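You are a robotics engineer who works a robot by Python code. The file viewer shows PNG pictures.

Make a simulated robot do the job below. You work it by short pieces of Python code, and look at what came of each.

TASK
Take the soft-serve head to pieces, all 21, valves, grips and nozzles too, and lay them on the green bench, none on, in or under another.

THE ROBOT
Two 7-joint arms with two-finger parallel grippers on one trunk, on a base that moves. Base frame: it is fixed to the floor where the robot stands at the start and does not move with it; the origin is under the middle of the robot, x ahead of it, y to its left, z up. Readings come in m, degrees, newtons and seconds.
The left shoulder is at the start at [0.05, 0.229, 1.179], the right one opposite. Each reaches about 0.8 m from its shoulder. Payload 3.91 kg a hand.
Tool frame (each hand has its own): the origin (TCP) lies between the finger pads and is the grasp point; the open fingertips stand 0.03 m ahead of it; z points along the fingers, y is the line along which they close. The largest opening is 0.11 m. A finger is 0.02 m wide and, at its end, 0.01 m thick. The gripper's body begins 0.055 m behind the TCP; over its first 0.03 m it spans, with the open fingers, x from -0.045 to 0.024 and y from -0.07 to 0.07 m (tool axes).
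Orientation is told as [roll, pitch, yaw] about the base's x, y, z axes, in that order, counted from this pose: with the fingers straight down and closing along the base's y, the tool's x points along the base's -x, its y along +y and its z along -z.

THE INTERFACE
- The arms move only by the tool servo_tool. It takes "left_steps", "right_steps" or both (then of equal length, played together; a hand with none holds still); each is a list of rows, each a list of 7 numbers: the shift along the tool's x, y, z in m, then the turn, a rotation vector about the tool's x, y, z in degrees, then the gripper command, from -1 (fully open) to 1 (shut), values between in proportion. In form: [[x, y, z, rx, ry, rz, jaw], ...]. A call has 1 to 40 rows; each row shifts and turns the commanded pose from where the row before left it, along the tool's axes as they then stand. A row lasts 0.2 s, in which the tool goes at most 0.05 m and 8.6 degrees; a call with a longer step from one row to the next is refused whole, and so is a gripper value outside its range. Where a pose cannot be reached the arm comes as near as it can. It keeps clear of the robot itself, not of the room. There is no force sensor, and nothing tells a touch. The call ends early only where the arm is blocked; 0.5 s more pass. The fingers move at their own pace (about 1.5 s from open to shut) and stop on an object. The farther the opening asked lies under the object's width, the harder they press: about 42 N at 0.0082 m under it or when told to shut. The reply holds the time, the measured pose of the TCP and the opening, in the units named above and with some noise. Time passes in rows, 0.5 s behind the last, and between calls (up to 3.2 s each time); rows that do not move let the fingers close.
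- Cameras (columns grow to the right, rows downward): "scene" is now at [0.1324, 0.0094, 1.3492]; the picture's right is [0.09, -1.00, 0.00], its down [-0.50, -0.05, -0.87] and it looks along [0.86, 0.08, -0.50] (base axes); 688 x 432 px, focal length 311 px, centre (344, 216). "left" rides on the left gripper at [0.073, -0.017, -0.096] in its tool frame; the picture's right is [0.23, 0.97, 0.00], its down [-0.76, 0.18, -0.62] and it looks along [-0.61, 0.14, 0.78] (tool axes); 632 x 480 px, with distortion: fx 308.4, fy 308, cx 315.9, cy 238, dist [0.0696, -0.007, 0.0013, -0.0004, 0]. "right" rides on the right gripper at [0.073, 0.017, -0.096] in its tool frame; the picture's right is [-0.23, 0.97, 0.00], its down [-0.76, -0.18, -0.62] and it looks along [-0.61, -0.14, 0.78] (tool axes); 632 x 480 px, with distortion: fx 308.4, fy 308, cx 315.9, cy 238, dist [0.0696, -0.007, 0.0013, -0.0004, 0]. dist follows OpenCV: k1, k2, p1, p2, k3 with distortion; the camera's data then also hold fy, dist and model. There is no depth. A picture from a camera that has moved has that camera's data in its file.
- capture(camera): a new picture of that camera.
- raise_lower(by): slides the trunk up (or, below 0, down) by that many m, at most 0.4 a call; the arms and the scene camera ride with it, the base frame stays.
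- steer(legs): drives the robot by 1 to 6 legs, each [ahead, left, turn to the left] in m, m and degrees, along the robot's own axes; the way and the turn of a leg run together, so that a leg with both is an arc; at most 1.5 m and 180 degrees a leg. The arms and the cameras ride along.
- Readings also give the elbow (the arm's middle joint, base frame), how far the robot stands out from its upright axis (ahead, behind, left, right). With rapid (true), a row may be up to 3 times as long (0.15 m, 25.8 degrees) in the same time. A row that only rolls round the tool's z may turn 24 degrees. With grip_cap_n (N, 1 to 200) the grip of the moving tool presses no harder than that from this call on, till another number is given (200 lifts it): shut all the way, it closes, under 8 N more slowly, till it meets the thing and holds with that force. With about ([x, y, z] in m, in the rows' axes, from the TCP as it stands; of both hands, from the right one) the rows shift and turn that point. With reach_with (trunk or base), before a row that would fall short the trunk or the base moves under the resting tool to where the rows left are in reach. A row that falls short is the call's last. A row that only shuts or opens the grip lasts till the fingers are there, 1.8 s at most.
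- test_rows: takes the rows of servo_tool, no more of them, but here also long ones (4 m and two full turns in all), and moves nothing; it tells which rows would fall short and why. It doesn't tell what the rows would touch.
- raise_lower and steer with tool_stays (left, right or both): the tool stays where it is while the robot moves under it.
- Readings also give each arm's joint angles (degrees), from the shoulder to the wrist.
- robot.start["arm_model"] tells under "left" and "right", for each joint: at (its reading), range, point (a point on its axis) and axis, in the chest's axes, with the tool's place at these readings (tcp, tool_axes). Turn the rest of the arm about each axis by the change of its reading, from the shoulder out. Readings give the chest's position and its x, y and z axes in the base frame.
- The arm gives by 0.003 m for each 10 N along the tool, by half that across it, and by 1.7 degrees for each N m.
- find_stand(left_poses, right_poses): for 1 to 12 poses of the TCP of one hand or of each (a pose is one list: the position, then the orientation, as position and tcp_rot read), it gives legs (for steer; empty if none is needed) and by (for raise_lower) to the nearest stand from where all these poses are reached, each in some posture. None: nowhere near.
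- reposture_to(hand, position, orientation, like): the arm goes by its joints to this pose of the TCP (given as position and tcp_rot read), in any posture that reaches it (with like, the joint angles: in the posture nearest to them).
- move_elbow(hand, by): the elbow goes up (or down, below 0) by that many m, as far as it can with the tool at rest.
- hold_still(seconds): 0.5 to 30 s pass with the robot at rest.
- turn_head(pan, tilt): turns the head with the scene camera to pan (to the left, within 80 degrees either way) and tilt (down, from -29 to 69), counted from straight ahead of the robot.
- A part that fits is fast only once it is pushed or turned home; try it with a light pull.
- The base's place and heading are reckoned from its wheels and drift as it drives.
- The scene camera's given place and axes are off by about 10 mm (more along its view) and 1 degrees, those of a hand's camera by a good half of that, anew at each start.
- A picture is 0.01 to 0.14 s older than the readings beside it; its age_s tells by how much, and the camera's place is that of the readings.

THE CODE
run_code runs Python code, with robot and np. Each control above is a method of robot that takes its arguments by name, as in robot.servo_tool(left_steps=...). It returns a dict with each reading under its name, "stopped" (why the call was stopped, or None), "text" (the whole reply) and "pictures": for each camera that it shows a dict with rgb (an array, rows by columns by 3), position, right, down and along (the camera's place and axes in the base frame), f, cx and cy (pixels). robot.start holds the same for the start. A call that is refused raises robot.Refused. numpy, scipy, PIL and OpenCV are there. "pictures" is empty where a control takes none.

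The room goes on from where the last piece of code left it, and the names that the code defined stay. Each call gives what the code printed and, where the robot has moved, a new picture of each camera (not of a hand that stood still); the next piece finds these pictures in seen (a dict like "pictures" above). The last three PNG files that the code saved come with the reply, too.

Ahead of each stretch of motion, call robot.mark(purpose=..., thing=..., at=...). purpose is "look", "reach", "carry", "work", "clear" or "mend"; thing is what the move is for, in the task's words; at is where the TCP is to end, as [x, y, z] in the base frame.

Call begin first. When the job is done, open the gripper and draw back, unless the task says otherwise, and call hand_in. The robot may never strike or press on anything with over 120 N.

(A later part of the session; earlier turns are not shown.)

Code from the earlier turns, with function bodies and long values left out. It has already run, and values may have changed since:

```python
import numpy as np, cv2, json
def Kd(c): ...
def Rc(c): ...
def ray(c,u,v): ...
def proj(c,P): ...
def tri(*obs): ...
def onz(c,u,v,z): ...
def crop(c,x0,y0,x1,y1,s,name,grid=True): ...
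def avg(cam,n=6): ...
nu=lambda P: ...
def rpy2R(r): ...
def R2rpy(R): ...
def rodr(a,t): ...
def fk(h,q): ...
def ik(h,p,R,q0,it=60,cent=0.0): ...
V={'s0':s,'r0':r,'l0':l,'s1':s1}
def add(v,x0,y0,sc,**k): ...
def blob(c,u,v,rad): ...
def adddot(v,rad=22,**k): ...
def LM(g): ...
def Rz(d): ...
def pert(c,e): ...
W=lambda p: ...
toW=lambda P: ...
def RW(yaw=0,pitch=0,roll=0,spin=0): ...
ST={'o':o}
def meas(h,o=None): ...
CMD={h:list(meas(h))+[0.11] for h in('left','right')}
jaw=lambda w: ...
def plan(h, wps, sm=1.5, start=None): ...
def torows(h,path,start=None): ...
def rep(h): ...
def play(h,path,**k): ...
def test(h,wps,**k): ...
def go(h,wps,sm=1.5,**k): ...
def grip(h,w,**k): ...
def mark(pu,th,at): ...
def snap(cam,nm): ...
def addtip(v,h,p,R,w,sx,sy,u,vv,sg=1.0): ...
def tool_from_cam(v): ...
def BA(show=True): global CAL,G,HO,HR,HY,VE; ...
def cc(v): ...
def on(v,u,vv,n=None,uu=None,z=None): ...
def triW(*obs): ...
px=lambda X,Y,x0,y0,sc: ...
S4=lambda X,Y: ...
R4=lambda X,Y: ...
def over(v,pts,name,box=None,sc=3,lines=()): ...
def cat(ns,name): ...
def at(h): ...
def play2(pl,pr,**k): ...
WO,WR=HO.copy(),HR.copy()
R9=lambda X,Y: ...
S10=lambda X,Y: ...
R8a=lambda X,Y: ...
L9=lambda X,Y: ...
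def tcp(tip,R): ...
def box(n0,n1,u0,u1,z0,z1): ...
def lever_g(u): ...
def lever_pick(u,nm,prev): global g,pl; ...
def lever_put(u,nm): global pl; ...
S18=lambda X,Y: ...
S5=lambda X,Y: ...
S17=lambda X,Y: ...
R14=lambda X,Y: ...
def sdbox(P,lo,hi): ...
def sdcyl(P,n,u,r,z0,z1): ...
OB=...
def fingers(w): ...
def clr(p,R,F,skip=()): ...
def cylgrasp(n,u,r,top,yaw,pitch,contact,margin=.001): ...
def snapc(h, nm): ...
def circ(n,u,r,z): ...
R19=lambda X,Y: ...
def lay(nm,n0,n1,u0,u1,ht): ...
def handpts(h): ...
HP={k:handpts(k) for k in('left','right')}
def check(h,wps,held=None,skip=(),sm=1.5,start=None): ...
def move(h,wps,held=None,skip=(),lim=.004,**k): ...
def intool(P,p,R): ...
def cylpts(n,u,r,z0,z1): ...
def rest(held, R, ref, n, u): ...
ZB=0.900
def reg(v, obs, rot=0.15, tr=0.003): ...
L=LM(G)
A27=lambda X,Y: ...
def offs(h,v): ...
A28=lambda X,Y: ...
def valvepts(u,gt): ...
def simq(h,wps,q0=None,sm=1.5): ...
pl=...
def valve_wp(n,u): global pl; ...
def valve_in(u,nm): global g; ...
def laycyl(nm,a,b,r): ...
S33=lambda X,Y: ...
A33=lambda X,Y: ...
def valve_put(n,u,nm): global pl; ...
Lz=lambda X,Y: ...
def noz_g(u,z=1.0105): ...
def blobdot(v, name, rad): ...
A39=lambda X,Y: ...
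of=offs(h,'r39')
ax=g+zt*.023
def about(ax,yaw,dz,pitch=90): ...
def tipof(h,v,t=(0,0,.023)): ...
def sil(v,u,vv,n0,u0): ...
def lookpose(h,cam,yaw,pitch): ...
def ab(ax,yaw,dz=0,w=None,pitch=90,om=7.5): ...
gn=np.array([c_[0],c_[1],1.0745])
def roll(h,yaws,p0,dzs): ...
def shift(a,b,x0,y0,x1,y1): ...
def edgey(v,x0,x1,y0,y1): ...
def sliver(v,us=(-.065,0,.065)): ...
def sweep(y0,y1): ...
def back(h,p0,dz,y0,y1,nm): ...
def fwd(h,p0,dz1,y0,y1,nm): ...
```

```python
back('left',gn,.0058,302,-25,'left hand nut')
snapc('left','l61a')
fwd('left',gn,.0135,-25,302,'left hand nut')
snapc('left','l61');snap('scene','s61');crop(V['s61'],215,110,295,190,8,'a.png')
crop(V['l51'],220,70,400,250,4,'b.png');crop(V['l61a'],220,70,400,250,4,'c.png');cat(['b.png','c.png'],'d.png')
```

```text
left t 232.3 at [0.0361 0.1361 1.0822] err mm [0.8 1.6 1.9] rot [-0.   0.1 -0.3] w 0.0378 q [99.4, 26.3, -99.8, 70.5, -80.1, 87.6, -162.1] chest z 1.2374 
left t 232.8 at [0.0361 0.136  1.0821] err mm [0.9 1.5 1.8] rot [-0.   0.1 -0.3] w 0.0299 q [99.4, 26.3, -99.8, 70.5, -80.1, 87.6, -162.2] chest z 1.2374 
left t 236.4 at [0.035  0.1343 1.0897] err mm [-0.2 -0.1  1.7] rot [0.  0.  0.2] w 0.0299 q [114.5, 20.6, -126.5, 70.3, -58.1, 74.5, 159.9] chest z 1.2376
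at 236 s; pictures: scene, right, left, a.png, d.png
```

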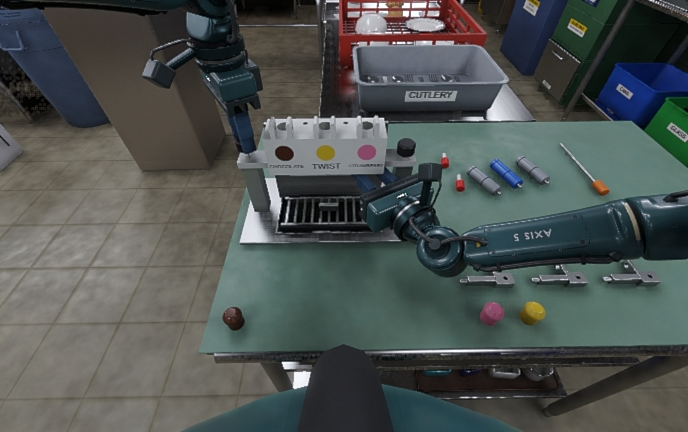

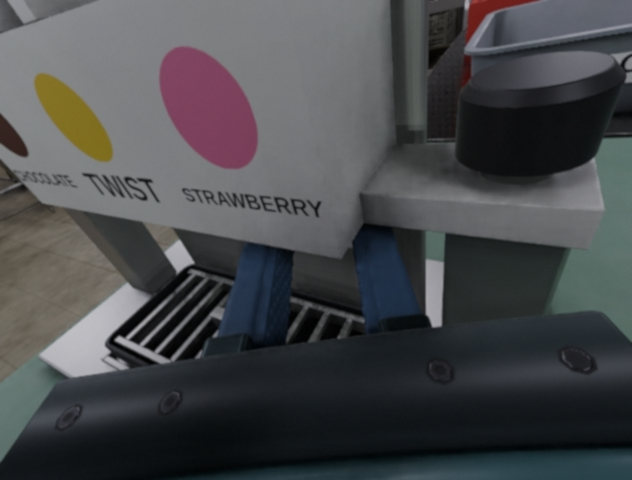

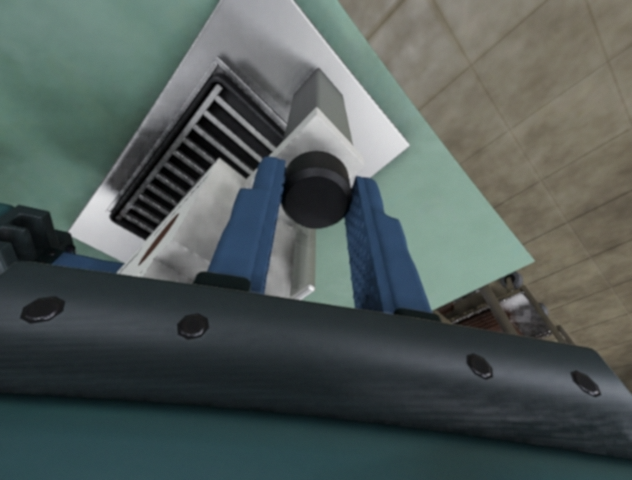

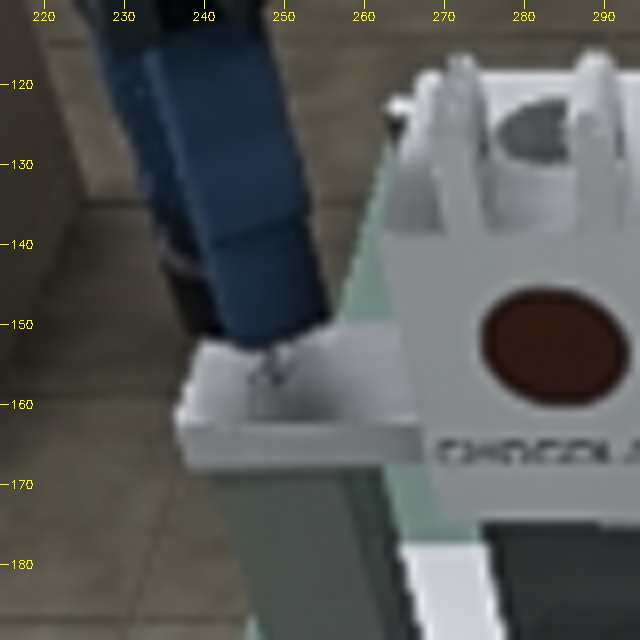

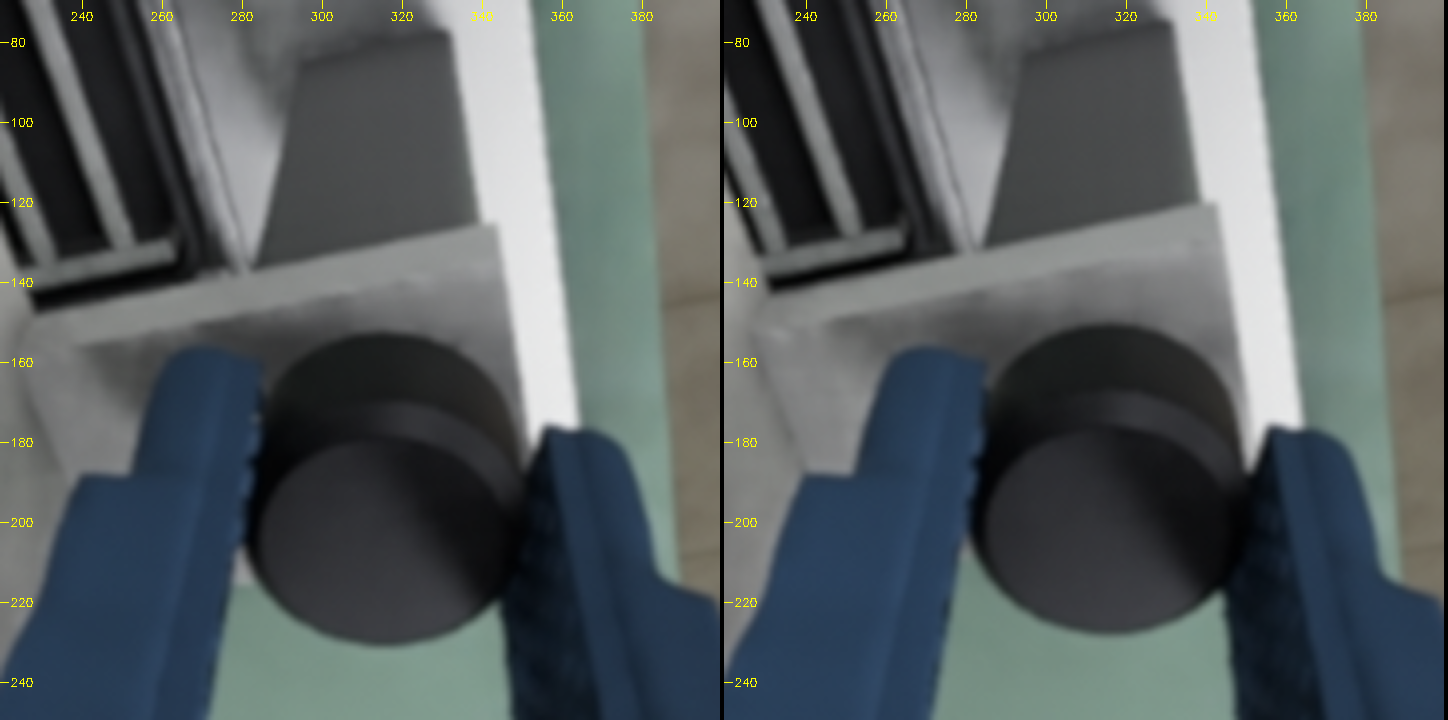

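```python
mark('carry','left hand nut',[-0.2,0.075,0.94])
go('left',[(gn+[0,0,.055],None,None,.014)],sm=1)
snapc('left','l62');snap('scene','s62');crop(V['s62'],205,90,295,190,8,'a.png');crop(V['l62'],240,50,400,240,4,'b.png');cat(['a.png','b.png'],'c.png')
```

```text
left t 237.5 at [0.0351 0.1358 1.1309] err mm [-0.1  1.3  1.4] rot [-0.3  0.1  0.1] w 0.0299 q [117.8, 20.5, -124.8, 68.6, -56.4, 79.3, 158.7] chest z 1.2376
at 238 s; pictures: scene, left, c.png
```

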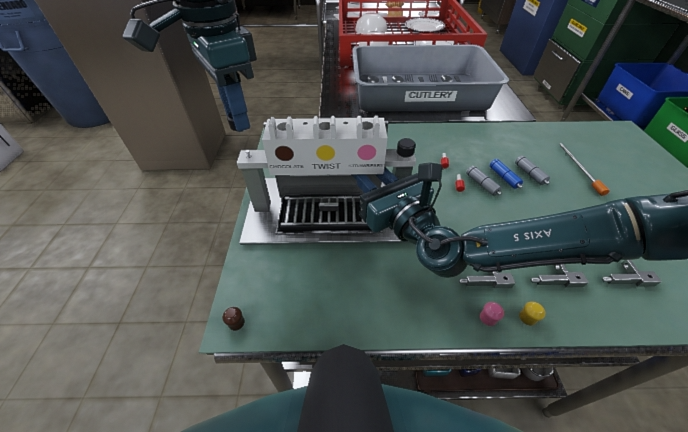

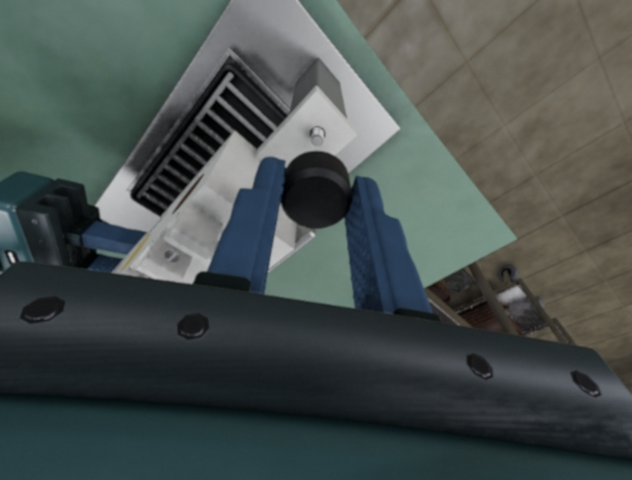

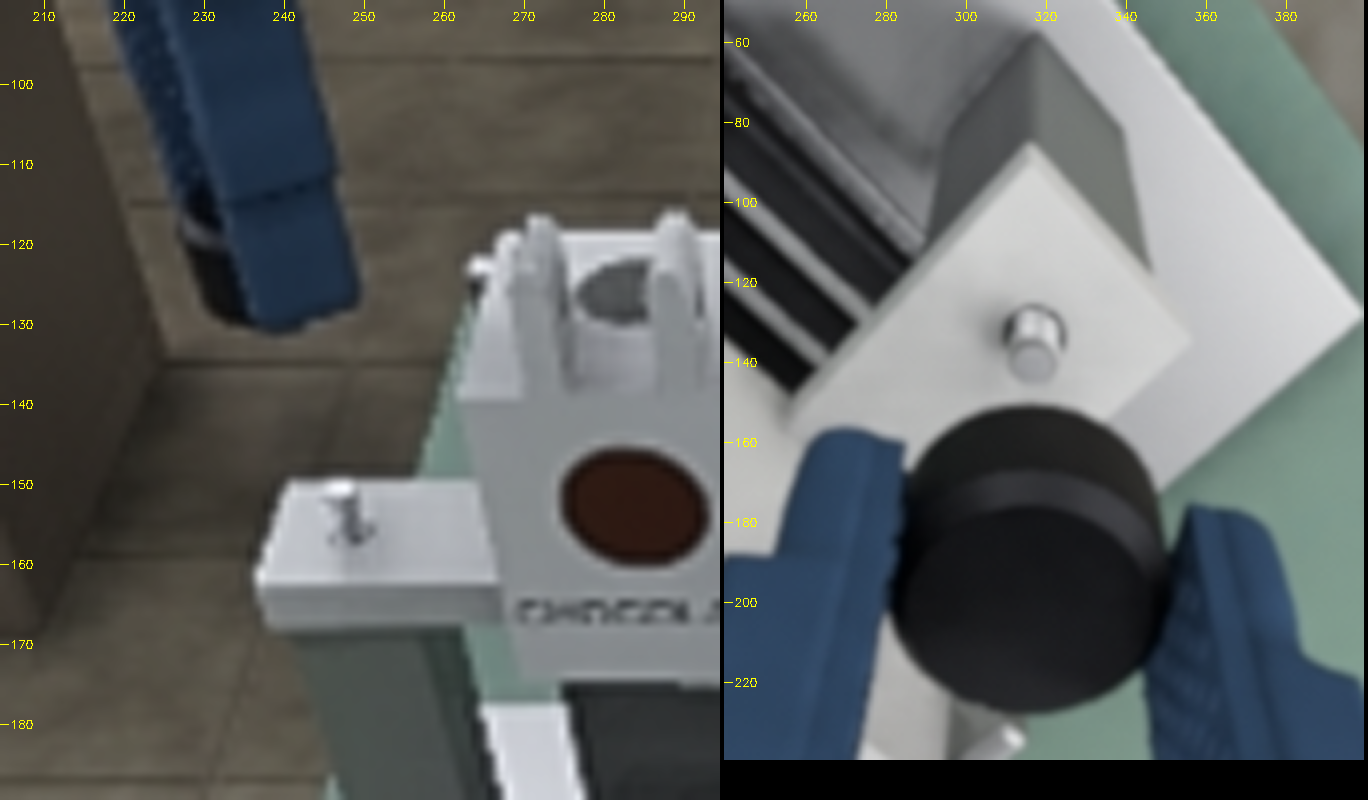

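```python
del OB['nutL'];OB['studL']=lambda P:sdcyl(P,.0356,.135,.004,1.03,1.049)
NUT=np.array([(r_*np.cos(a),r_*np.sin(a),z) for a in np.linspace(0,6.28,16) for r_,z in((.0157,.034),(.009,.0393))])
pn=np.array([-.2,.075,ZB+.0388])
wl=[([-0.05,0.16,1.14],RW(290),None),(pn+[0,0,.09],RW(235),None),(pn+[0,0,.012],None,None,.03),(pn,None,None,.005)]
print(simq('left',wl)[::3])
move('left',wl,NUT,lim=.01)
mark('clear','left hand nut',[-.15,.26,1.08])
grip('left',0.044)
lay('nutL',-.216,-.184,.059,.091,.024)
move('left',[(pn+[0,0,.06],None,None,.03),([-.14,.27,1.07],RW(200,20),0.036)],skip=['_nutL'])
```

```text
[[ 119.       23.     -125.       74.      -57.       78.      159.        0.0031]
 [ 127.       35.     -125.      101.      -62.       74.      155.        0.0045]
 [ 124.       34.     -124.      116.      -69.       67.      148.        0.005 ]
 [ 119.       28.     -124.      126.      -79.       60.      144.        0.006 ]
 [ 110.       23.     -131.      124.      -92.       53.      149.        0.0023]
 [ 108.       23.     -132.      123.      -94.       52.      150.        0.0076]]
clearance {'hand': (0.0493, 'lugL', 4), 'fing': (0.0269, 'body', 0), 'held': (0.0281, 'body', 0)} of 16
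16 rows: every row is in reach
left t 241.2 at [-0.1998  0.0776  0.9412] err mm [0.2 2.6 2.4] rot [ 0.1  0.2 -0.1] w 0.0299 q [102.9, 26.9, -126.1, 123.0, -96.6, 58.6, 149.0] chest z 1.2375 
left t 242.1 at [-0.1999  0.0772  0.9412] err mm [0.1 2.2 2.4] rot [ 0.   0.2 -0.1] w 0.0437 q [102.9, 26.8, -126.1, 122.9, -96.6, 58.6, 149.0] chest z 1.2375 
clearance {'hand': (0.0696, '_gb', 0), 'fing': (0.0266, '_gb', 0), 'held': (9,)} of 9
9 rows: every row is in reach
left t 244.5 at [-0.1404  0.2717  1.0729] err mm [-0.4  1.7  2.9] rot [ 0.1  0.2 -0.1] w 0.0359 q [124.2, 69.7, -124.6, 132.4, -102.9, 77.7, 82.2] chest z 1.237 
at 244 s; pictures: scene, left
```

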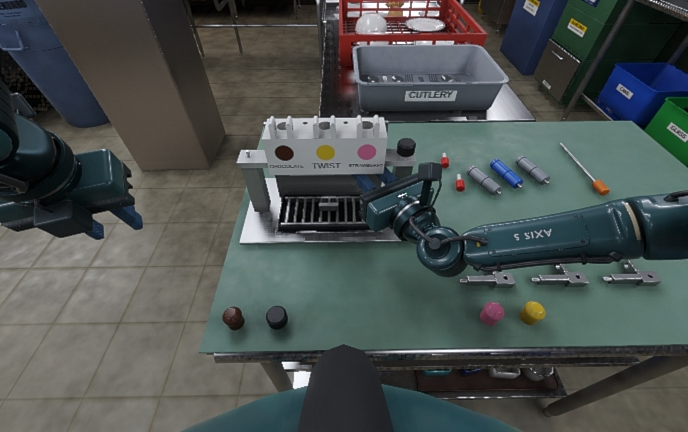

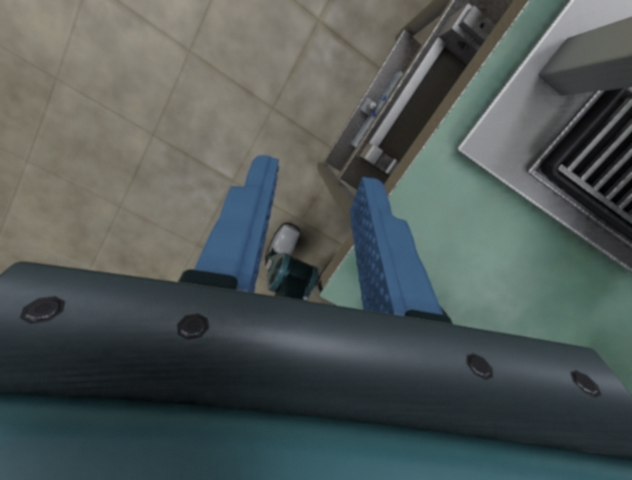

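```python
def arc(ax,y0,y1,w,dzs=None):
    D=abs(y1-y0);n=int(np.ceil(D/8.4+.9));wt=np.r_[.6,np.ones(n-2),.5];ys=y0+np.sign(y1-y0)*np.cumsum(wt)*D/wt.sum()
    dz=np.zeros(n) if dzs is None else np.interp(np.arange(n),[0,n-4,n-1],dzs)
    return [(W(ab(ax,y,z)[0]),RW(y,90),w) for y,z in zip(ys,dz)]
def stroke(h,ax,y0,y1,regrip=True,pull=-.005):
    path=[]
    if regrip:
        p1=(W(ab(ax,y1)[0]),RW(y1,90));path+=[(*p1,0.),(*p1,.035)]+arc(ax,y1,y0,.035);p0=path[-1][:2];path+=[(*p0,.035),(*p0,0.)]
    path+=arc(ax,y0,y1,0.,[-.0003,-.0008,pull])
    play(h,path);return (toW(meas(h)[0])-at(h))[2]
h='right';mark('work','right nozzle',ab(ax,-204)[0])
tot=45
e=stroke(h,ax,-152,-204,False);tot+=52;print(tot,e)
for i in range(6):
    if e<.002:break
    e=stroke(h,ax,-151,-204);tot+=53;print(tot,round(e*1e3,1))
snapc('right','r63');crop(V['r63'],0,170,440,400,3,'a.png')
```

```text
right t 246.3 at [ 0.0146 -0.0549  1.0085] err mm [ 0.2 -1.8  3.4] rot [-0.2 -0.6 -0.2] w 0.0263 q [61.2, 5.6, -98.9, 83.1, -24.0, -107.3, -75.7] chest z 1.2397 
97 0.0033867974644292698
right t 251.3 at [ 0.0148 -0.0548  1.0088] err mm [ 0.4 -1.7  3.7] rot [ 0.  -0.5 -0.7] w 0.0264 q [61.2, 5.4, -98.5, 83.0, -24.1, -107.6, -75.9] chest z 1.2377 
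150 3.7
right t 256.2 at [ 0.0147 -0.0549  1.0087] err mm [ 0.3 -1.8  3.6] rot [-0.2 -0.5 -0.4] w 0.0264 q [61.6, 5.6, -99.3, 83.2, -23.4, -107.4, -75.3] chest z 1.2393 
203 3.6
right t 261.2 at [ 0.0148 -0.055   1.0088] err mm [ 0.5 -1.9  3.7] rot [-0.1 -0.5 -0.3] w 0.0264 q [61.6, 5.5, -99.4, 83.0, -23.4, -107.4, -75.2] chest z 1.2395 
256 3.7
right t 266.4 at [ 0.0166 -0.0544  1.0055] err mm [ 2.2 -1.3  0.4] rot [ 0.1 -0.1  0.1] w 0.0264 q [61.4, 5.6, -99.2, 83.2, -23.4, -107.0, -75.2] chest z 1.2382 
309 0.4
at 266 s; pictures: scene, right, a.png
```

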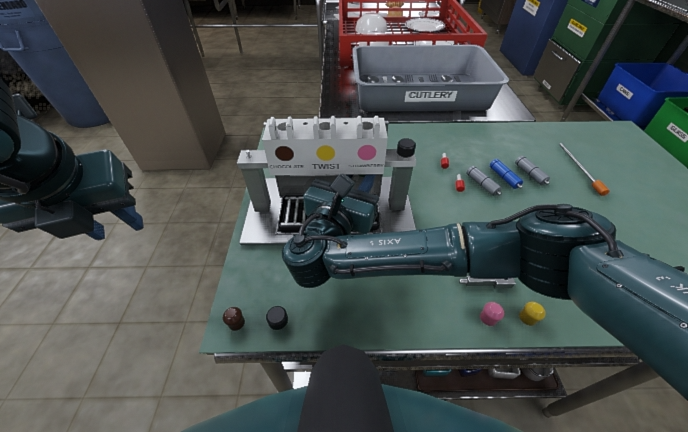

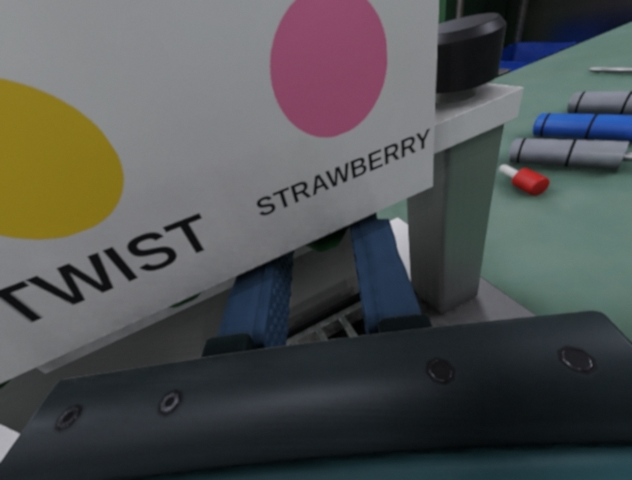

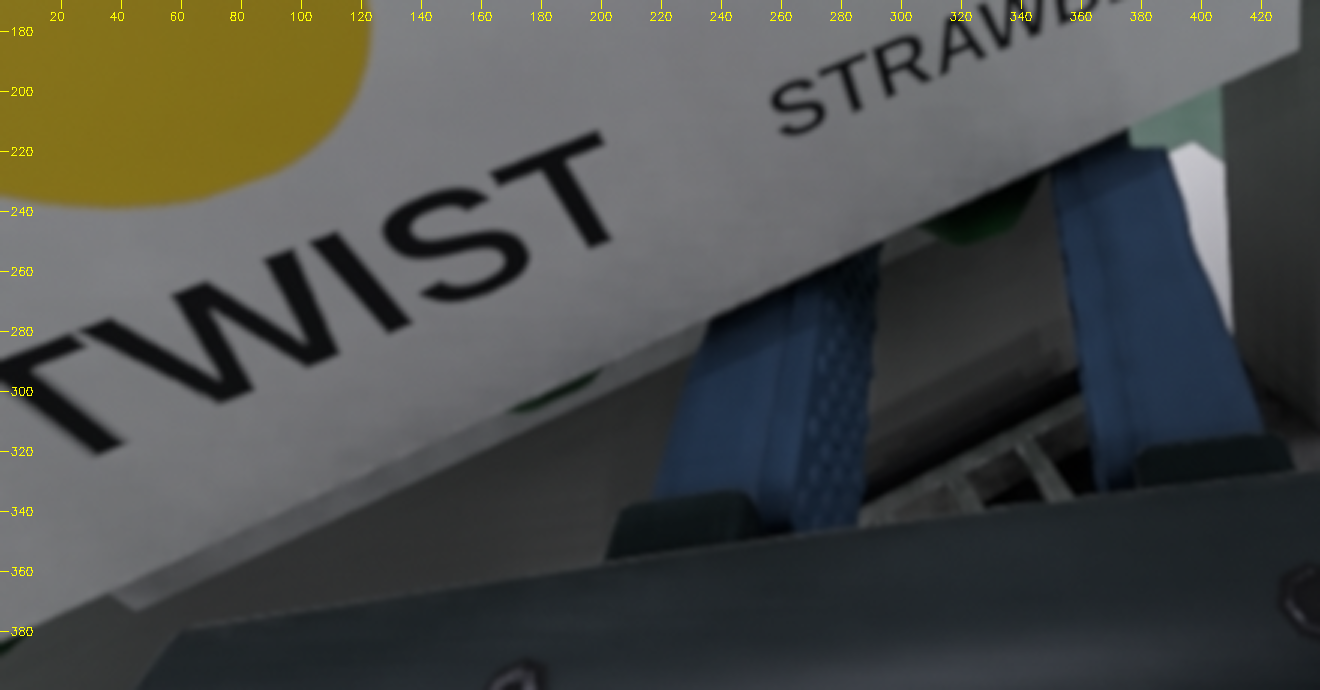

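```python
S3=lambda X,Y:px(X,Y,220,40,4);L3=lambda X,Y:px(X,Y,100,35,5);L2=lambda X,Y:px(X,Y,80,35,5);R2=lambda X,Y:px(X,Y,310,80,5)
print('handle ends',triW(('s3',*S3(397,659)),('l2',*L2(775,471)),('r2',*R2(556,386))),triW(('s3',*S3(473,657)),('l2',*L2(663,449)),('r2',*R2(460,403))))
print('grate front ends',triW(('s3',*S3(241,738)),('l2',*L2(1003,411)),('r2',*R2(746,243))),triW(('s3',*S3(627,730)),('l2',*L2(446,271)),('r2',*R2(263,346))))
print('kerb front corners',triW(('s3',*S3(221,773)),('l2',*L2(1035,371)),('r2',*R2(765,198))),triW(('s3',*S3(645,767)),('l2',*L2(429,215))))
OB['tray']=lambda P:np.minimum(sdbox(P,[-.036,-.097,.9],[.058,.097,.93]),sdbox(P,[0,-.02,.9],[.016,.02,.948]))
del OB['nozR']
def nozpts(R): return intool(np.r_[cylpts(0,0,.014,-.002,.0125),cylpts(0,0,.008,-.012,-.002),cylpts(0,0,.007,.0125,.026)],-.023*(R[:,2]@WR),R)
NZ=nozpts(RW(-180,90))
mark('carry','right nozzle',[-.2,-.45,.93])
p=ab(ax,-204,-.021)[0];R=RW(-185,90);p2=ab(ax,-185,-.021)[0]+[-.085,-.005,0]
wp=[(p,None,None,.006),(p2,R,None,.02)]
path=plan(h,wp,1);print([(round(clr(toW(a),b,NZ)[0],4)) for a,b,_ in path],[(round(clr(toW(a),b,HP[h])[0],4)) for a,b,_ in path])
```

```text
handle ends (array([0.0108, 0.0183, 0.9416]), [array([0.2, 0.1]), array([-0.1,  0.5]), array([ 0.2, -0.4])]) (array([ 0.0109, -0.0181,  0.942 ]), [array([0.3, 0.1]), array([ 0.1, -0.2]), array([0.3, 0.2])])
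grate front ends (array([-0.0223,  0.0909,  0.9247]), [array([ 0.3, -0.2]), array([0.2, 0.2]), array([ 0.1, -0.3])]) (array([-0.0225, -0.0896,  0.9259]), [array([0.2, 0.1]), array([0. , 0.1]), array([ 0.2, -0. ])])
kerb front corners (array([-0.0346,  0.0997,  0.915 ]), [array([ 0.6, -0.5]), array([0.5, 0.4]), array([-0. , -0.7])]) (array([-0.0343, -0.0978,  0.9133]), [array([ 0.1, -0.1]), array([ 0.2, -0. ])])
[np.float64(-0.004), np.float64(0.0013), np.float64(0.0066), np.float64(0.0094), np.float64(0.0094), np.float64(0.0094), np.float64(0.0192), np.float64(0.0353), np.float64(0.0424)] [np.float64(0.0074), np.float64(0.0081), np.float64(0.0114), np.float64(0.0141), np.float64(0.0152), np.float64(0.0318), np.float64(0.0382), np.float64(0.0382), np.float64(0.0382)]
at 266 s; pictures: none, as the robot has not moved
```

```python
go(h,wp,sm=1)
snapc('right','r64');snap('scene','s64');crop(V['r64'],240,130,400,290,5,'a.png');crop(V['s64'],330,170,410,250,10,'b.png');cat(['a.png','b.png'],'c.png')
```

```text
right t 268.6 at [-0.0723 -0.0667  0.9877] err mm [ 0.2 -1.3 -1.4] rot [ 0.3 -0.1 -0. ] w 0.0264 q [60.6, 18.4, -111.1, 108.7, -33.0, -105.8, -72.6] chest z 1.2405
at 269 s; pictures: scene, right, c.png
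```

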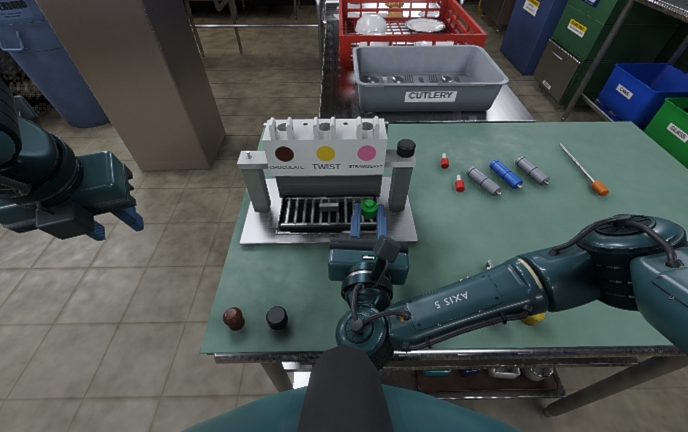

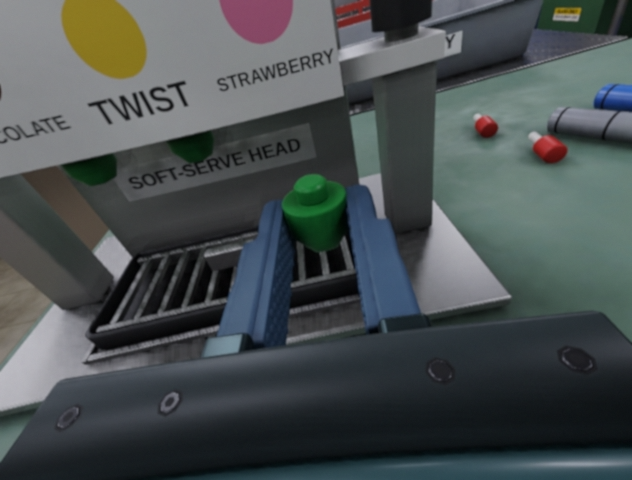

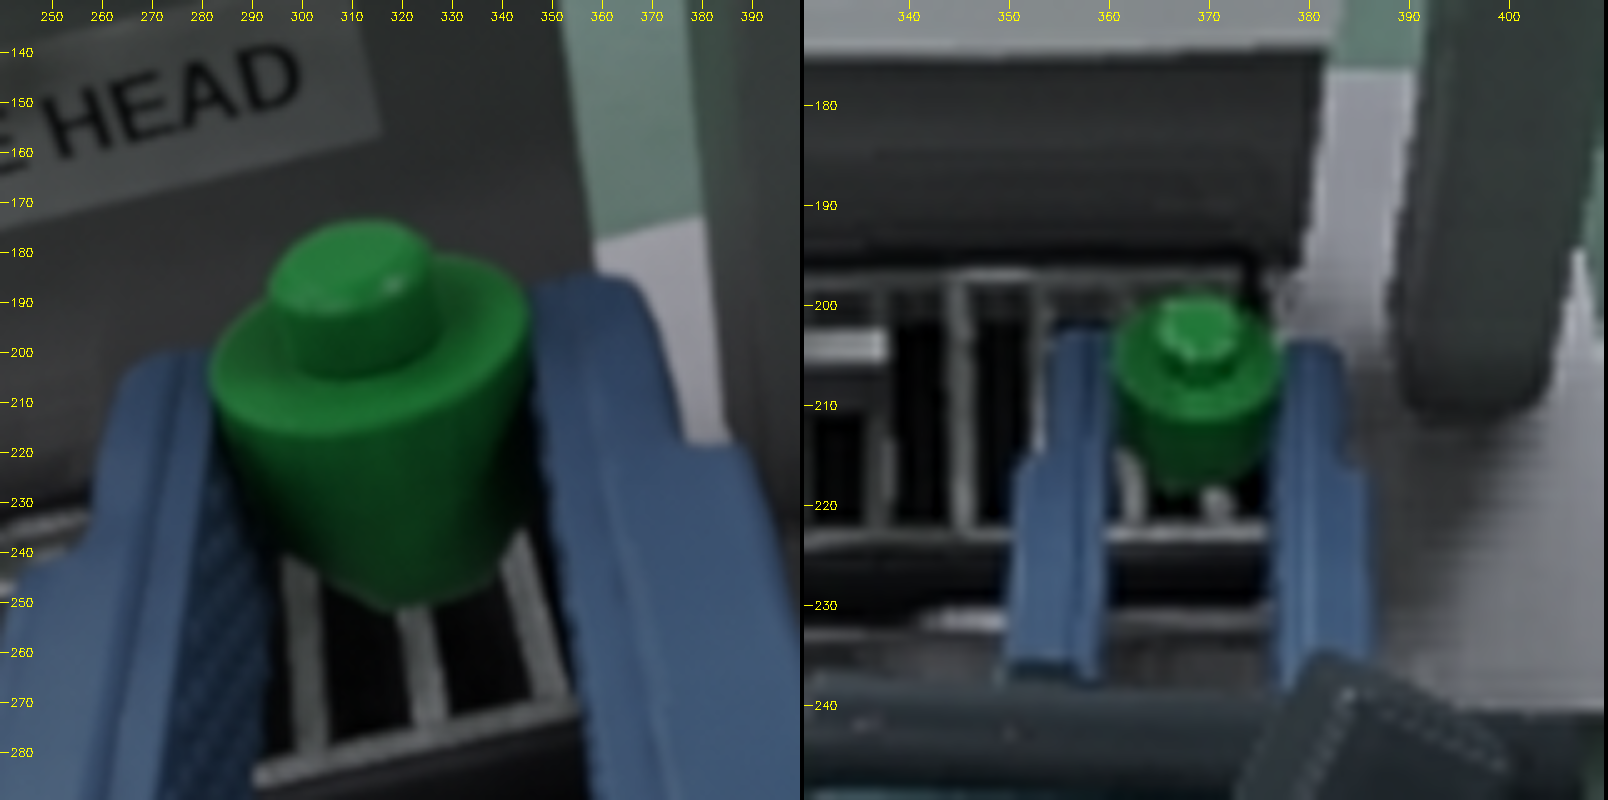

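```python
NZ=intool(np.r_[cylpts(0,0,.014,-.003,.012),cylpts(0,0,.008,-.012,-.003),cylpts(0,0,.0065,.012,.02)],-.023*(RW(-180,90)[:,2]@WR),RW(-180,90));NREF=np.array([0,0,.023])
def noz_wp(u,yaw=-172):
    global pl
    R=RW(yaw,0);pl=rest(NZ,R,NREF,-.195,u)-[0,0,.0005];p=at(h)
    return [([-0.095,p[1]-.05,1.03],RW(-180,75),None),(pl+[0,0.01,.06],R,None),(pl+[0,0,.012],None,None,.03),(pl,None,None,.005)]
wp=noz_wp(-.52);print(simq(h,wp)[::2]);check(h,wp,NZ);test(h,wp)
```

```text
lowest part/finger -0.037 -0.03
[[  62.       21.     -110.      113.      -31.     -105.      -74.        0.0015]
 [  67.       35.     -106.      131.      -16.      -99.      -79.        0.0841]
 [  72.       56.     -104.      142.        1.      -84.      -84.        0.1101]
 [  80.       76.     -104.      143.       24.      -66.      -99.        0.126 ]
 [  86.       91.     -102.      137.       54.      -59.     -129.        0.1612]
 [  88.       96.      -99.      125.       77.      -67.     -155.        0.1696]
 [  71.       95.      -83.      111.       87.      -76.     -172.        0.7139]
 [  -2.       99.      -24.      107.       90.      -63.     -172.        8.3865]
 [ -10.       99.      -19.      106.       90.      -60.     -172.        7.9306]]
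clearance {'hand': (0.0506, 'bench', 0), 'fing': (0.0327, '_lev0', 15), 'held': (0.0233, '_lev0', 17)} of 18
18 rows: right hand would fall short: row 14 (row 14: joint 7 at its end (1 is at the shoulder); short by 0.023 m and 1.0 degrees; another posture of the arm reaches the last pose; with reach_with the robot looks for a place from which the rows are in reach)
at 269 s; pictures: scene
```

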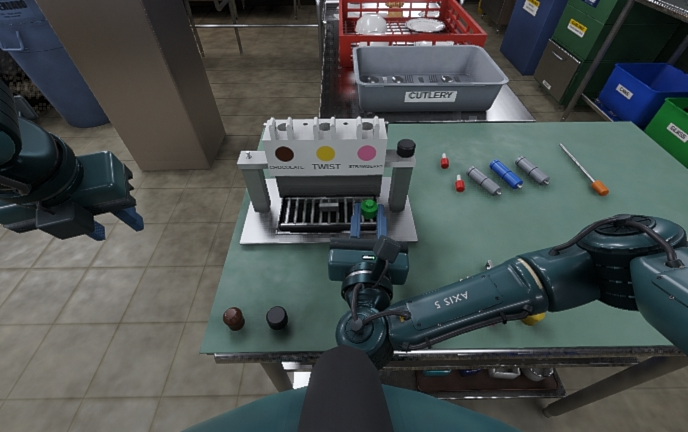

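```python
def noz_wp(u,yaw=-180):
    global pl
    R=RW(yaw,0);pl=rest(NZ,R,NREF,-.197,u)-[0,0,.0005];p=at(h)
    return [([-0.095,p[1]*.7+u*.3,1.015],RW(-180,68),None),(pl+[0,0,.05],R,None),(pl+[0,0,.012],None,None,.03),(pl,None,None,.005)]
wp=noz_wp(-.178);print(simq(h,wp)[::2])
mark('carry','right nozzle',pl)
move(h,wp,NZ,lim=.01)
snapc('right','r65')
```

```text
lowest part/finger -0.037 -0.03
[[  61.       20.     -110.      111.      -31.     -105.      -74.        0.0009]
 [  64.       28.     -104.      125.      -15.     -100.      -79.        0.0342]
 [  66.       34.      -97.      133.        4.      -98.      -83.        0.014 ]
 [  67.       39.      -91.      136.       24.      -96.      -87.        0.01  ]
 [  67.       43.      -85.      136.       44.      -95.      -91.        0.0114]
 [  68.       46.      -81.      133.       62.      -94.      -96.        0.0116]
 [  66.       48.      -80.      129.       72.      -93.     -101.        0.0019]
 [  63.       48.      -83.      127.       67.      -90.     -102.        0.1375]
 [  62.       48.      -83.      126.       66.      -89.     -103.        0.007 ]]
clearance {'hand': (0.0472, 'bench', 0), 'fing': (0.0352, '_gp', 16), 'held': (0.0424, '_lev2', 15)} of 17
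17 rows: every row is in reach
right t 272.2 at [-0.1979 -0.1781  0.9361] err mm [-0.9 -0.1 -0.4] rot [-0.  -0.2 -0.1] w 0.0264 q [62.8, 47.8, -83.6, 126.3, 67.0, -89.4, -102.3] chest z 1.2384
at 272 s; pictures: scene, right
```

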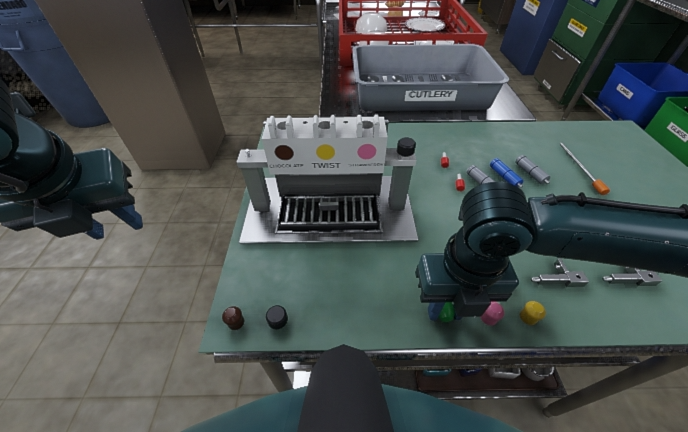

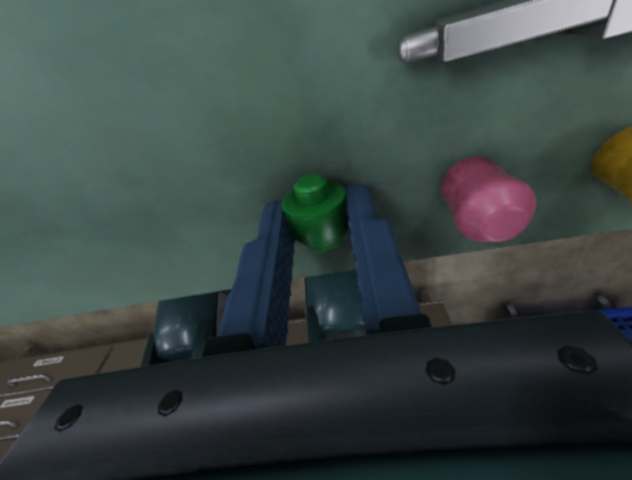

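```python
def noz_release(nm):
    mark('clear',nm,pl+[0,0,.06]);p,R,_=CMD[h];p=p-[0,0,.0008];play(h,[(p,R,0.),(p,R,.034)])
def noz_in(u,nm,yaw=-156):
    R=RW(yaw,90);z_=R[:,2]@WR;g=np.array([.0355,u,1.0105])-.023*z_-of
    mark('reach',nm,g)
    wp=[(pl+[0,0,.045],None,None,.025),(g-z_*.10+[0,0,.015],RW(yaw-5,75),.038),(g-z_*.05,R,None,.025)]
    print(simq(h,wp)[::3]);move(h,wp,lim=.008);return g
noz_release('right nozzle');lay('noz1',-.21,-.175,-.193,-.163,.028)
g=noz_in(0,'middle nozzle')
snapc('right','r66');snap('scene','s66')
reg('r66',[blobdot('r66','dC',60),blobdot('r66','dL',50),blobdot('r66','dR',75)]);of2=offs(h,'r66');print(of2)
```

```text
right t 272.8 at [-0.1972 -0.177   0.9344] err mm [-0.2  1.  -1.3] rot [-0.  -0.2 -0.1] w 0.0345 q [62.7, 47.8, -83.7, 126.2, 66.8, -89.3, -102.3] chest z 1.2383 
[[  63.       48.      -83.      127.       68.      -90.     -102.        0.1657]
 [  68.       47.      -81.      132.       65.      -92.      -99.        0.0053]
 [  67.       43.      -85.      136.       40.      -88.      -96.        0.0104]
 [  65.       38.      -92.      134.       11.      -83.      -94.        0.0088]
 [  61.       34.      -97.      125.      -18.      -75.      -89.        0.0113]
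 [  57.       31.      -98.      110.      -42.      -62.      -76.        0.0025]]
clearance {'hand': (0.042, 'tray', 15), 'fing': (0.002, '_noz1', 0), 'held': (9,)} of 16
16 rows: every row is in reach
right t 276.7 at [-0.0288 -0.0282  1.0101] err mm [ 2.5 -1.  -0. ] rot [-0.1 -0.1 -0. ] w 0.0372 q [57.0, 30.8, -97.7, 109.1, -42.6, -61.2, -76.0] chest z 1.2382 
r66 camera shift mm [ 0.6 -1.5  3.3] rot [-0.21  0.26 -0.41] res [ 0.3  2.5  0.1  0.5 -0.3 -2.2]
[ 0.001  -0.0036  0.0013]
at 277 s; pictures: scene, right
```

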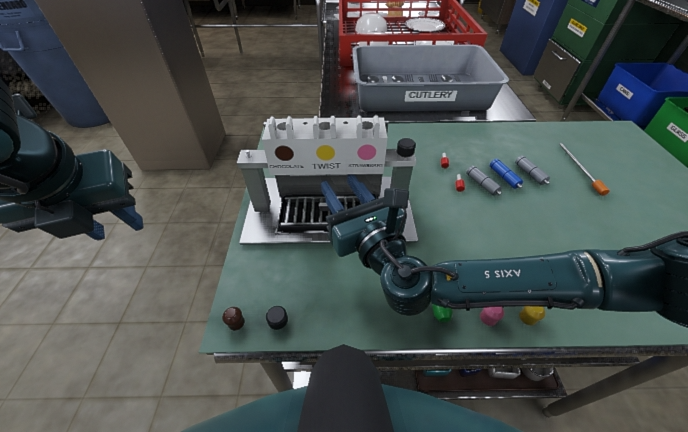

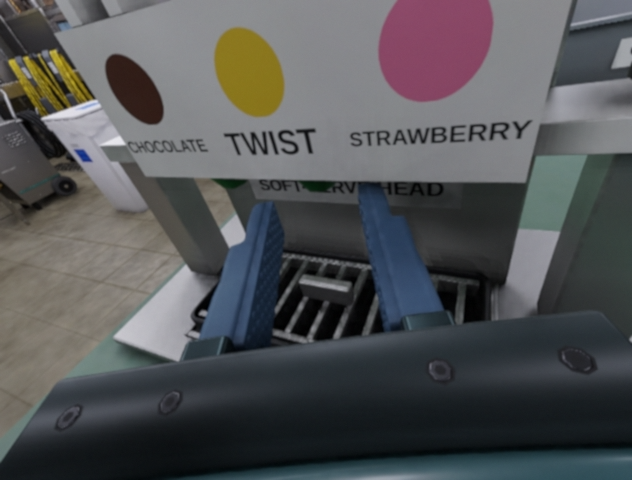

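```python
VE.pop('r66');reg('r66',[blobdot('r66','dC',60),blobdot('r66','dL',50),(L['fBR'],527,182.5),(L['fBL'],148,177)]);of2=offs(h,'r66');print(of2)
ax=np.array([.0355,0,1.0105])-of2
for y in(-155,-156,-203,-204,-205):
    p,R=ab(ax+of2,y)[:2];print(y,clr(p,R,HP[h]),clr(p,R,fingers(.036),['nozC']))
wp=[(ab(ax,-156)[0],RW(-156,90),None,.016)]+[ab(ax,y) for y in(-170,-185,-195,-204)]
print(simq(h,wp)[-5:]);test(h,wp)
```

```text
r66 camera shift mm [ 1.  -0.8  1.5] rot [-0.01 -0.23  0.11] res [ 0.9 -0.3  0.7  0.3 -0.2  0.1 -1.9 -0.1]
[ 0.0012 -0.0019  0.0001]
-155 (np.float64(0.005782216673361401), 'body') (np.float64(0.0035000000000001696), 'body')
-156 (np.float64(0.007316060048417568), 'body') (np.float64(0.0035000000000001696), 'body')
-203 (np.float64(0.008948199575041203), 'body') (np.float64(0.0035000000000001696), 'body')
-204 (np.float64(0.007316060048417623), 'body') (np.float64(0.0035000000000001696), 'body')
-205 (np.float64(0.0057822166733614115), 'body') (np.float64(0.0035000000000001696), 'body')
[[  54.       11.      -91.       92.      -36.      -83.      -83.        0.0221]
 [  53.        6.      -90.       87.      -37.      -90.      -84.        0.0198]
 [  52.        1.      -88.       81.      -37.      -96.      -85.        0.0204]
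 [  52.       -4.      -87.       74.      -37.     -100.      -85.        0.017 ]
 [  52.       -6.      -86.       71.      -38.     -102.      -85.        0.0021]]
11 rows: every row is in reach
at 277 s; pictures: scene
```

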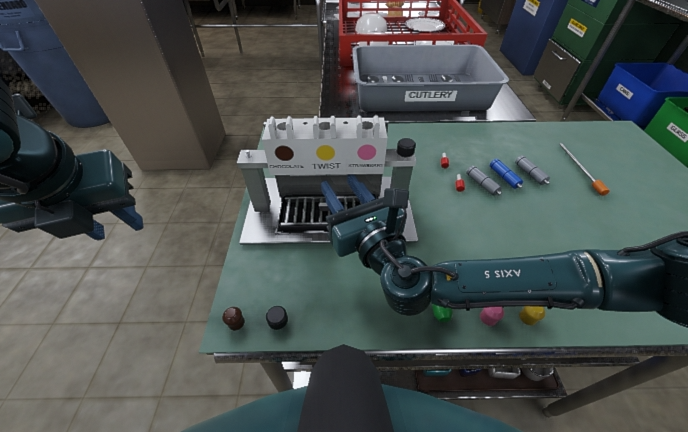

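```python
def unscrew(ax,y0,y1,nm,nmax=9):
    go(h,[(ab(ax,y0)[0],RW(y0,90),.036,.016)],sm=1)
    grip(h,0);assert .024<ST['o'][h+'_width']<.029
    mark('work',nm,ab(ax,y1)[0]);tot=0
    for i in range(nmax):
        e=stroke(h,ax,y0,y1,i>0);tot+=abs(y1-y0);print(tot,round(e*1e3,1))
        if e<.002:break
unscrew(ax,-155,-205,'middle nozzle')
snapc('right','r67');crop(V['r67'],100,150,540,380,3,'a.png')
```

```text
right t 278.3 at [ 0.0138 -0.0094  1.0108] err mm [ 0.4 -1.5  0.4] rot [-0.1 -0.2 -0.4] w 0.0365 q [59.1, 25.9, -95.6, 99.2, -40.8, -55.0, -73.9] chest z 1.2382 
right t 279.1 at [ 0.0138 -0.0094  1.011 ] err mm [ 0.4 -1.5  0.6] rot [-0.1 -0.2 -0. ] w 0.0262 q [59.2, 26.1, -95.6, 99.3, -41.0, -54.5, -73.6] chest z 1.2382 
right t 280.9 at [0.0139 0.0113 1.0099] err mm [ 0.5 -0.2  4.5] rot [-0.2 -0.5 -0. ] w 0.0262 q [51.2, -6.8, -85.7, 69.6, -38.7, -101.9, -84.6] chest z 1.2382 
50 4.5
right t 285.5 at [0.0135 0.0114 1.0094] err mm [ 0.1 -0.2  4. ] rot [-0.2 -0.5 -0.5] w 0.0255 q [51.0, -6.9, -85.4, 69.4, -38.9, -102.1, -84.8] chest z 1.2385 
100 4.0
right t 290.2 at [0.0132 0.0102 1.0097] err mm [-0.3 -1.4  4.3] rot [-0.2 -0.6 -0.4] w 0.0266 q [50.6, -7.0, -85.1, 69.4, -39.5, -101.9, -84.9] chest z 1.2389 
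150 4.3
right t 294.8 at [0.0131 0.0102 1.0095] err mm [-0.4 -1.4  4.1] rot [-0.1 -0.5 -0.2] w 0.0266 q [51.1, -6.9, -85.8, 69.4, -38.5, -102.1, -84.4] chest z 1.2392 
200 4.1
right t 299.4 at [0.0127 0.0103 1.0093] err mm [-0.7 -1.3  3.9] rot [-0.2 -0.5 -0. ] w 0.0266 q [51.0, -6.8, -85.7, 69.7, -38.9, -101.9, -84.6] chest z 1.2388 
250 3.9
right t 304.0 at [0.012  0.0092 1.0055] err mm [-1.4 -2.4  0.1] rot [ 0.1 -0.  -0. ] w 0.0266 q [50.5, -6.6, -85.5, 69.9, -38.8, -102.0, -84.5] chest z 1.2384 
300 0.1
at 304 s; pictures: scene, right, a.png
```

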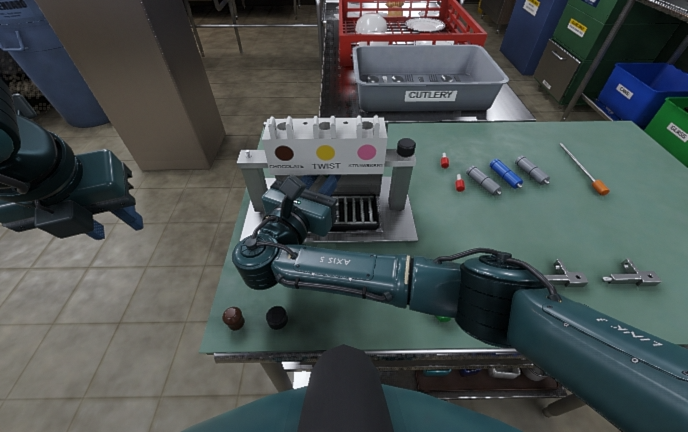

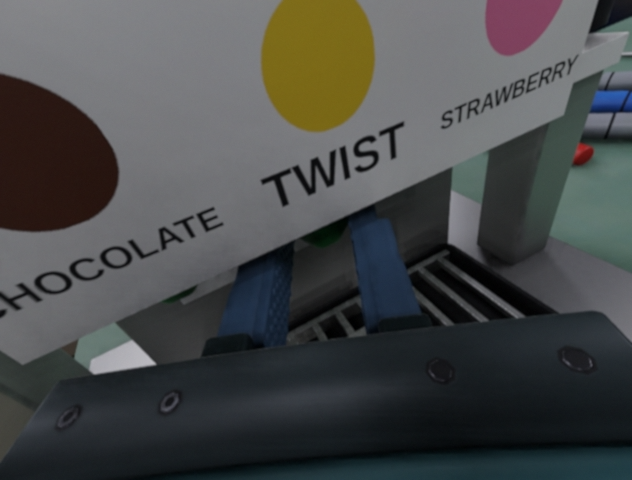

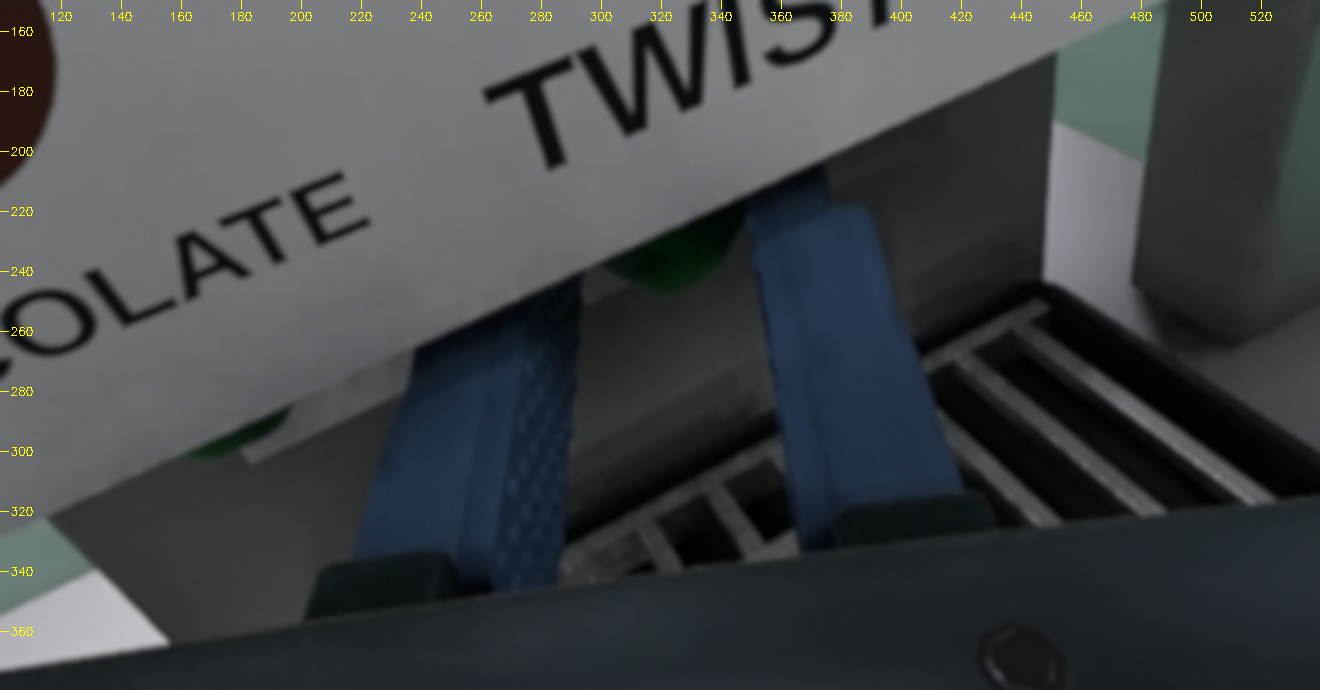

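```python
def noz_out(ax,y1,u,nm):
    global pl
    R=RW(-180,0);pl=rest(NZ,R,NREF,-.197,u)-[0,0,.0012]
    wp=[(ab(ax,y1,-.015)[0],None,None,.006),(ab(ax,y1,-.016)[0]+[-.002,0,0],None,None,.004),(ab(ax,-185,-.015)[0]+[-.07,-.005,0],RW(-185,90),None,.025),([-0.10,ax[1]*.7+u*.3,1.015],RW(-180,68),None),(pl+[0,0,.05],R,None),(pl+[0,0,.012],None,None,.03),(pl,None,None,.005)]
    path=plan(h,wp,1);print([float(round(clr(toW(a),b,NZ)[0],4)) for a,b,_ in path][:12]);print(simq(h,wp,sm=1)[::3])
    mark('carry',nm,pl);r_=check(h,wp,sm=1);assert r_['hand'][0]>.004
    assert 'every' in test(h,wp,sm=1)['text'];go(h,wp,sm=1)
del OB['nozC']
noz_out(ax,-205,-.113,'middle nozzle')
snapc('right','r68')
```

```text
lowest part/finger -0.037 -0.03
[0.002, 0.0076, 0.0099, 0.0097, 0.0152, 0.0297, 0.0406, 0.0529, 0.0659, 0.0759, 0.0787, 0.0735]
[[  50.       -7.      -86.       69.      -39.     -101.      -84.        0.057 ]
 [  49.        0.      -89.       82.      -40.     -100.      -85.        0.0376]
 [  48.       14.      -91.      109.      -33.      -98.      -92.        0.0226]
 [  46.       19.      -80.      125.       -9.     -104.     -102.        0.0103]
 [  43.       20.      -66.      129.       16.     -112.     -107.        0.0075]
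 [  47.       25.      -61.      127.       47.     -115.     -101.        0.0006]
 [  44.       29.      -61.      122.       56.     -111.     -103.        0.003 ]
 [  43.       29.      -63.      121.       54.     -109.     -104.        0.0129]]
clearance {'hand': (0.0076, 'body', 0), 'fing': (0.0106, 'wall', 0), 'held': (9,)} of 22
22 rows: every row is in reach
right t 308.6 at [-0.1976 -0.1144  0.938 ] err mm [-0.6 -1.4  2.2] rot [-0.  -0.3 -0.1] w 0.0266 q [50.2, 32.3, -70.5, 121.7, 59.2, -103.1, -99.8] chest z 1.2391
at 309 s; pictures: scene, right
```

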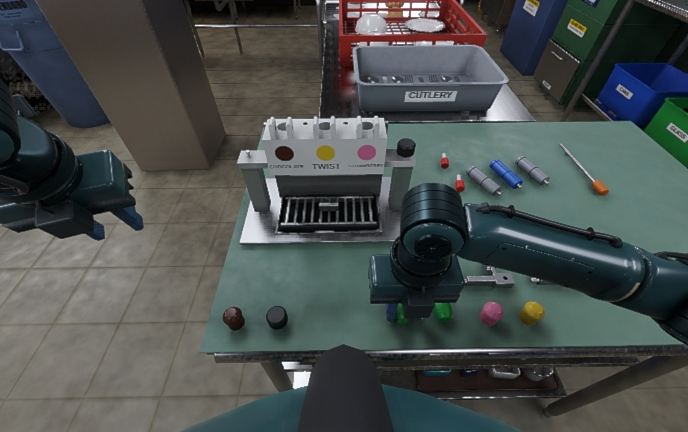

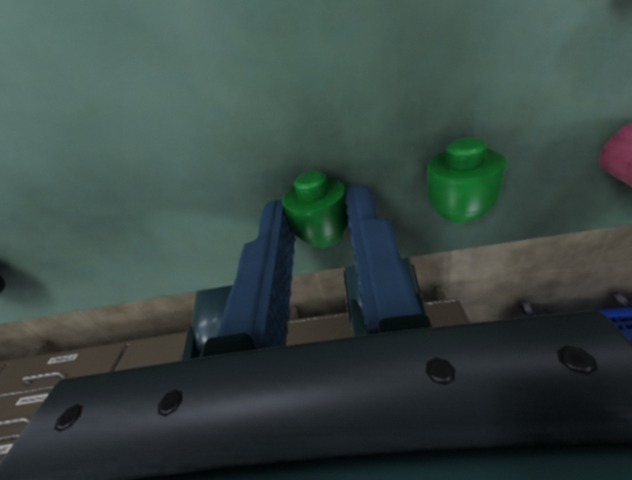

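```python
of=of2
mark('clear','middle nozzle',pl+[0,0,.06]);grip(h,.034);lay('noz2',-.21,-.175,-.128,-.098,.028)
g=noz_in(.065,'left nozzle',-155)
snapc('right','r69');snap('scene','s69')
c=cc('r69');print(proj(c,[W(L[k]) for k in('dL','dC','fBL','fBR')]));crop(V['r69'],150,0,450,230,4,'a.png')
```

```text
right t 309.3 at [-0.1982 -0.1128  0.9358] err mm [-1.2  0.2  0. ] rot [-0.  -0.2 -0.1] w 0.0348 q [49.9, 32.4, -70.8, 121.6, 58.8, -102.7, -100.0] chest z 1.2385 
[[  51.       32.      -70.      122.       60.     -104.     -100.        0.1955]
 [  55.       30.      -69.      126.       57.     -106.      -98.        0.0044]
 [  58.       27.      -77.      129.       34.      -99.      -99.        0.0078]
 [  58.       25.      -86.      127.        9.      -89.      -99.        0.0084]
 [  58.       22.      -93.      118.      -17.      -77.      -94.        0.0126]
 [  55.       20.      -96.      103.      -41.      -62.      -80.        0.003 ]]
clearance {'hand': (0.0389, 'tray', 15), 'fing': (0.002, '_noz2', 0), 'held': (9,)} of 16
16 rows: every row is in reach
right t 313.1 at [-0.0332  0.0363  1.0104] err mm [-1.4  0.3  0. ] rot [ 0.2 -0.2 -0.4] w 0.0376 q [61.6, 18.7, -103.1, 102.4, -38.3, -67.2, -74.6] chest z 1.2389 
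[[248.4581  66.3728]
 [428.8862  32.9997]
 [232.3187 171.3095]
 [901.0101 170.9501]]
at 313 s; pictures: scene, right, a.png
```

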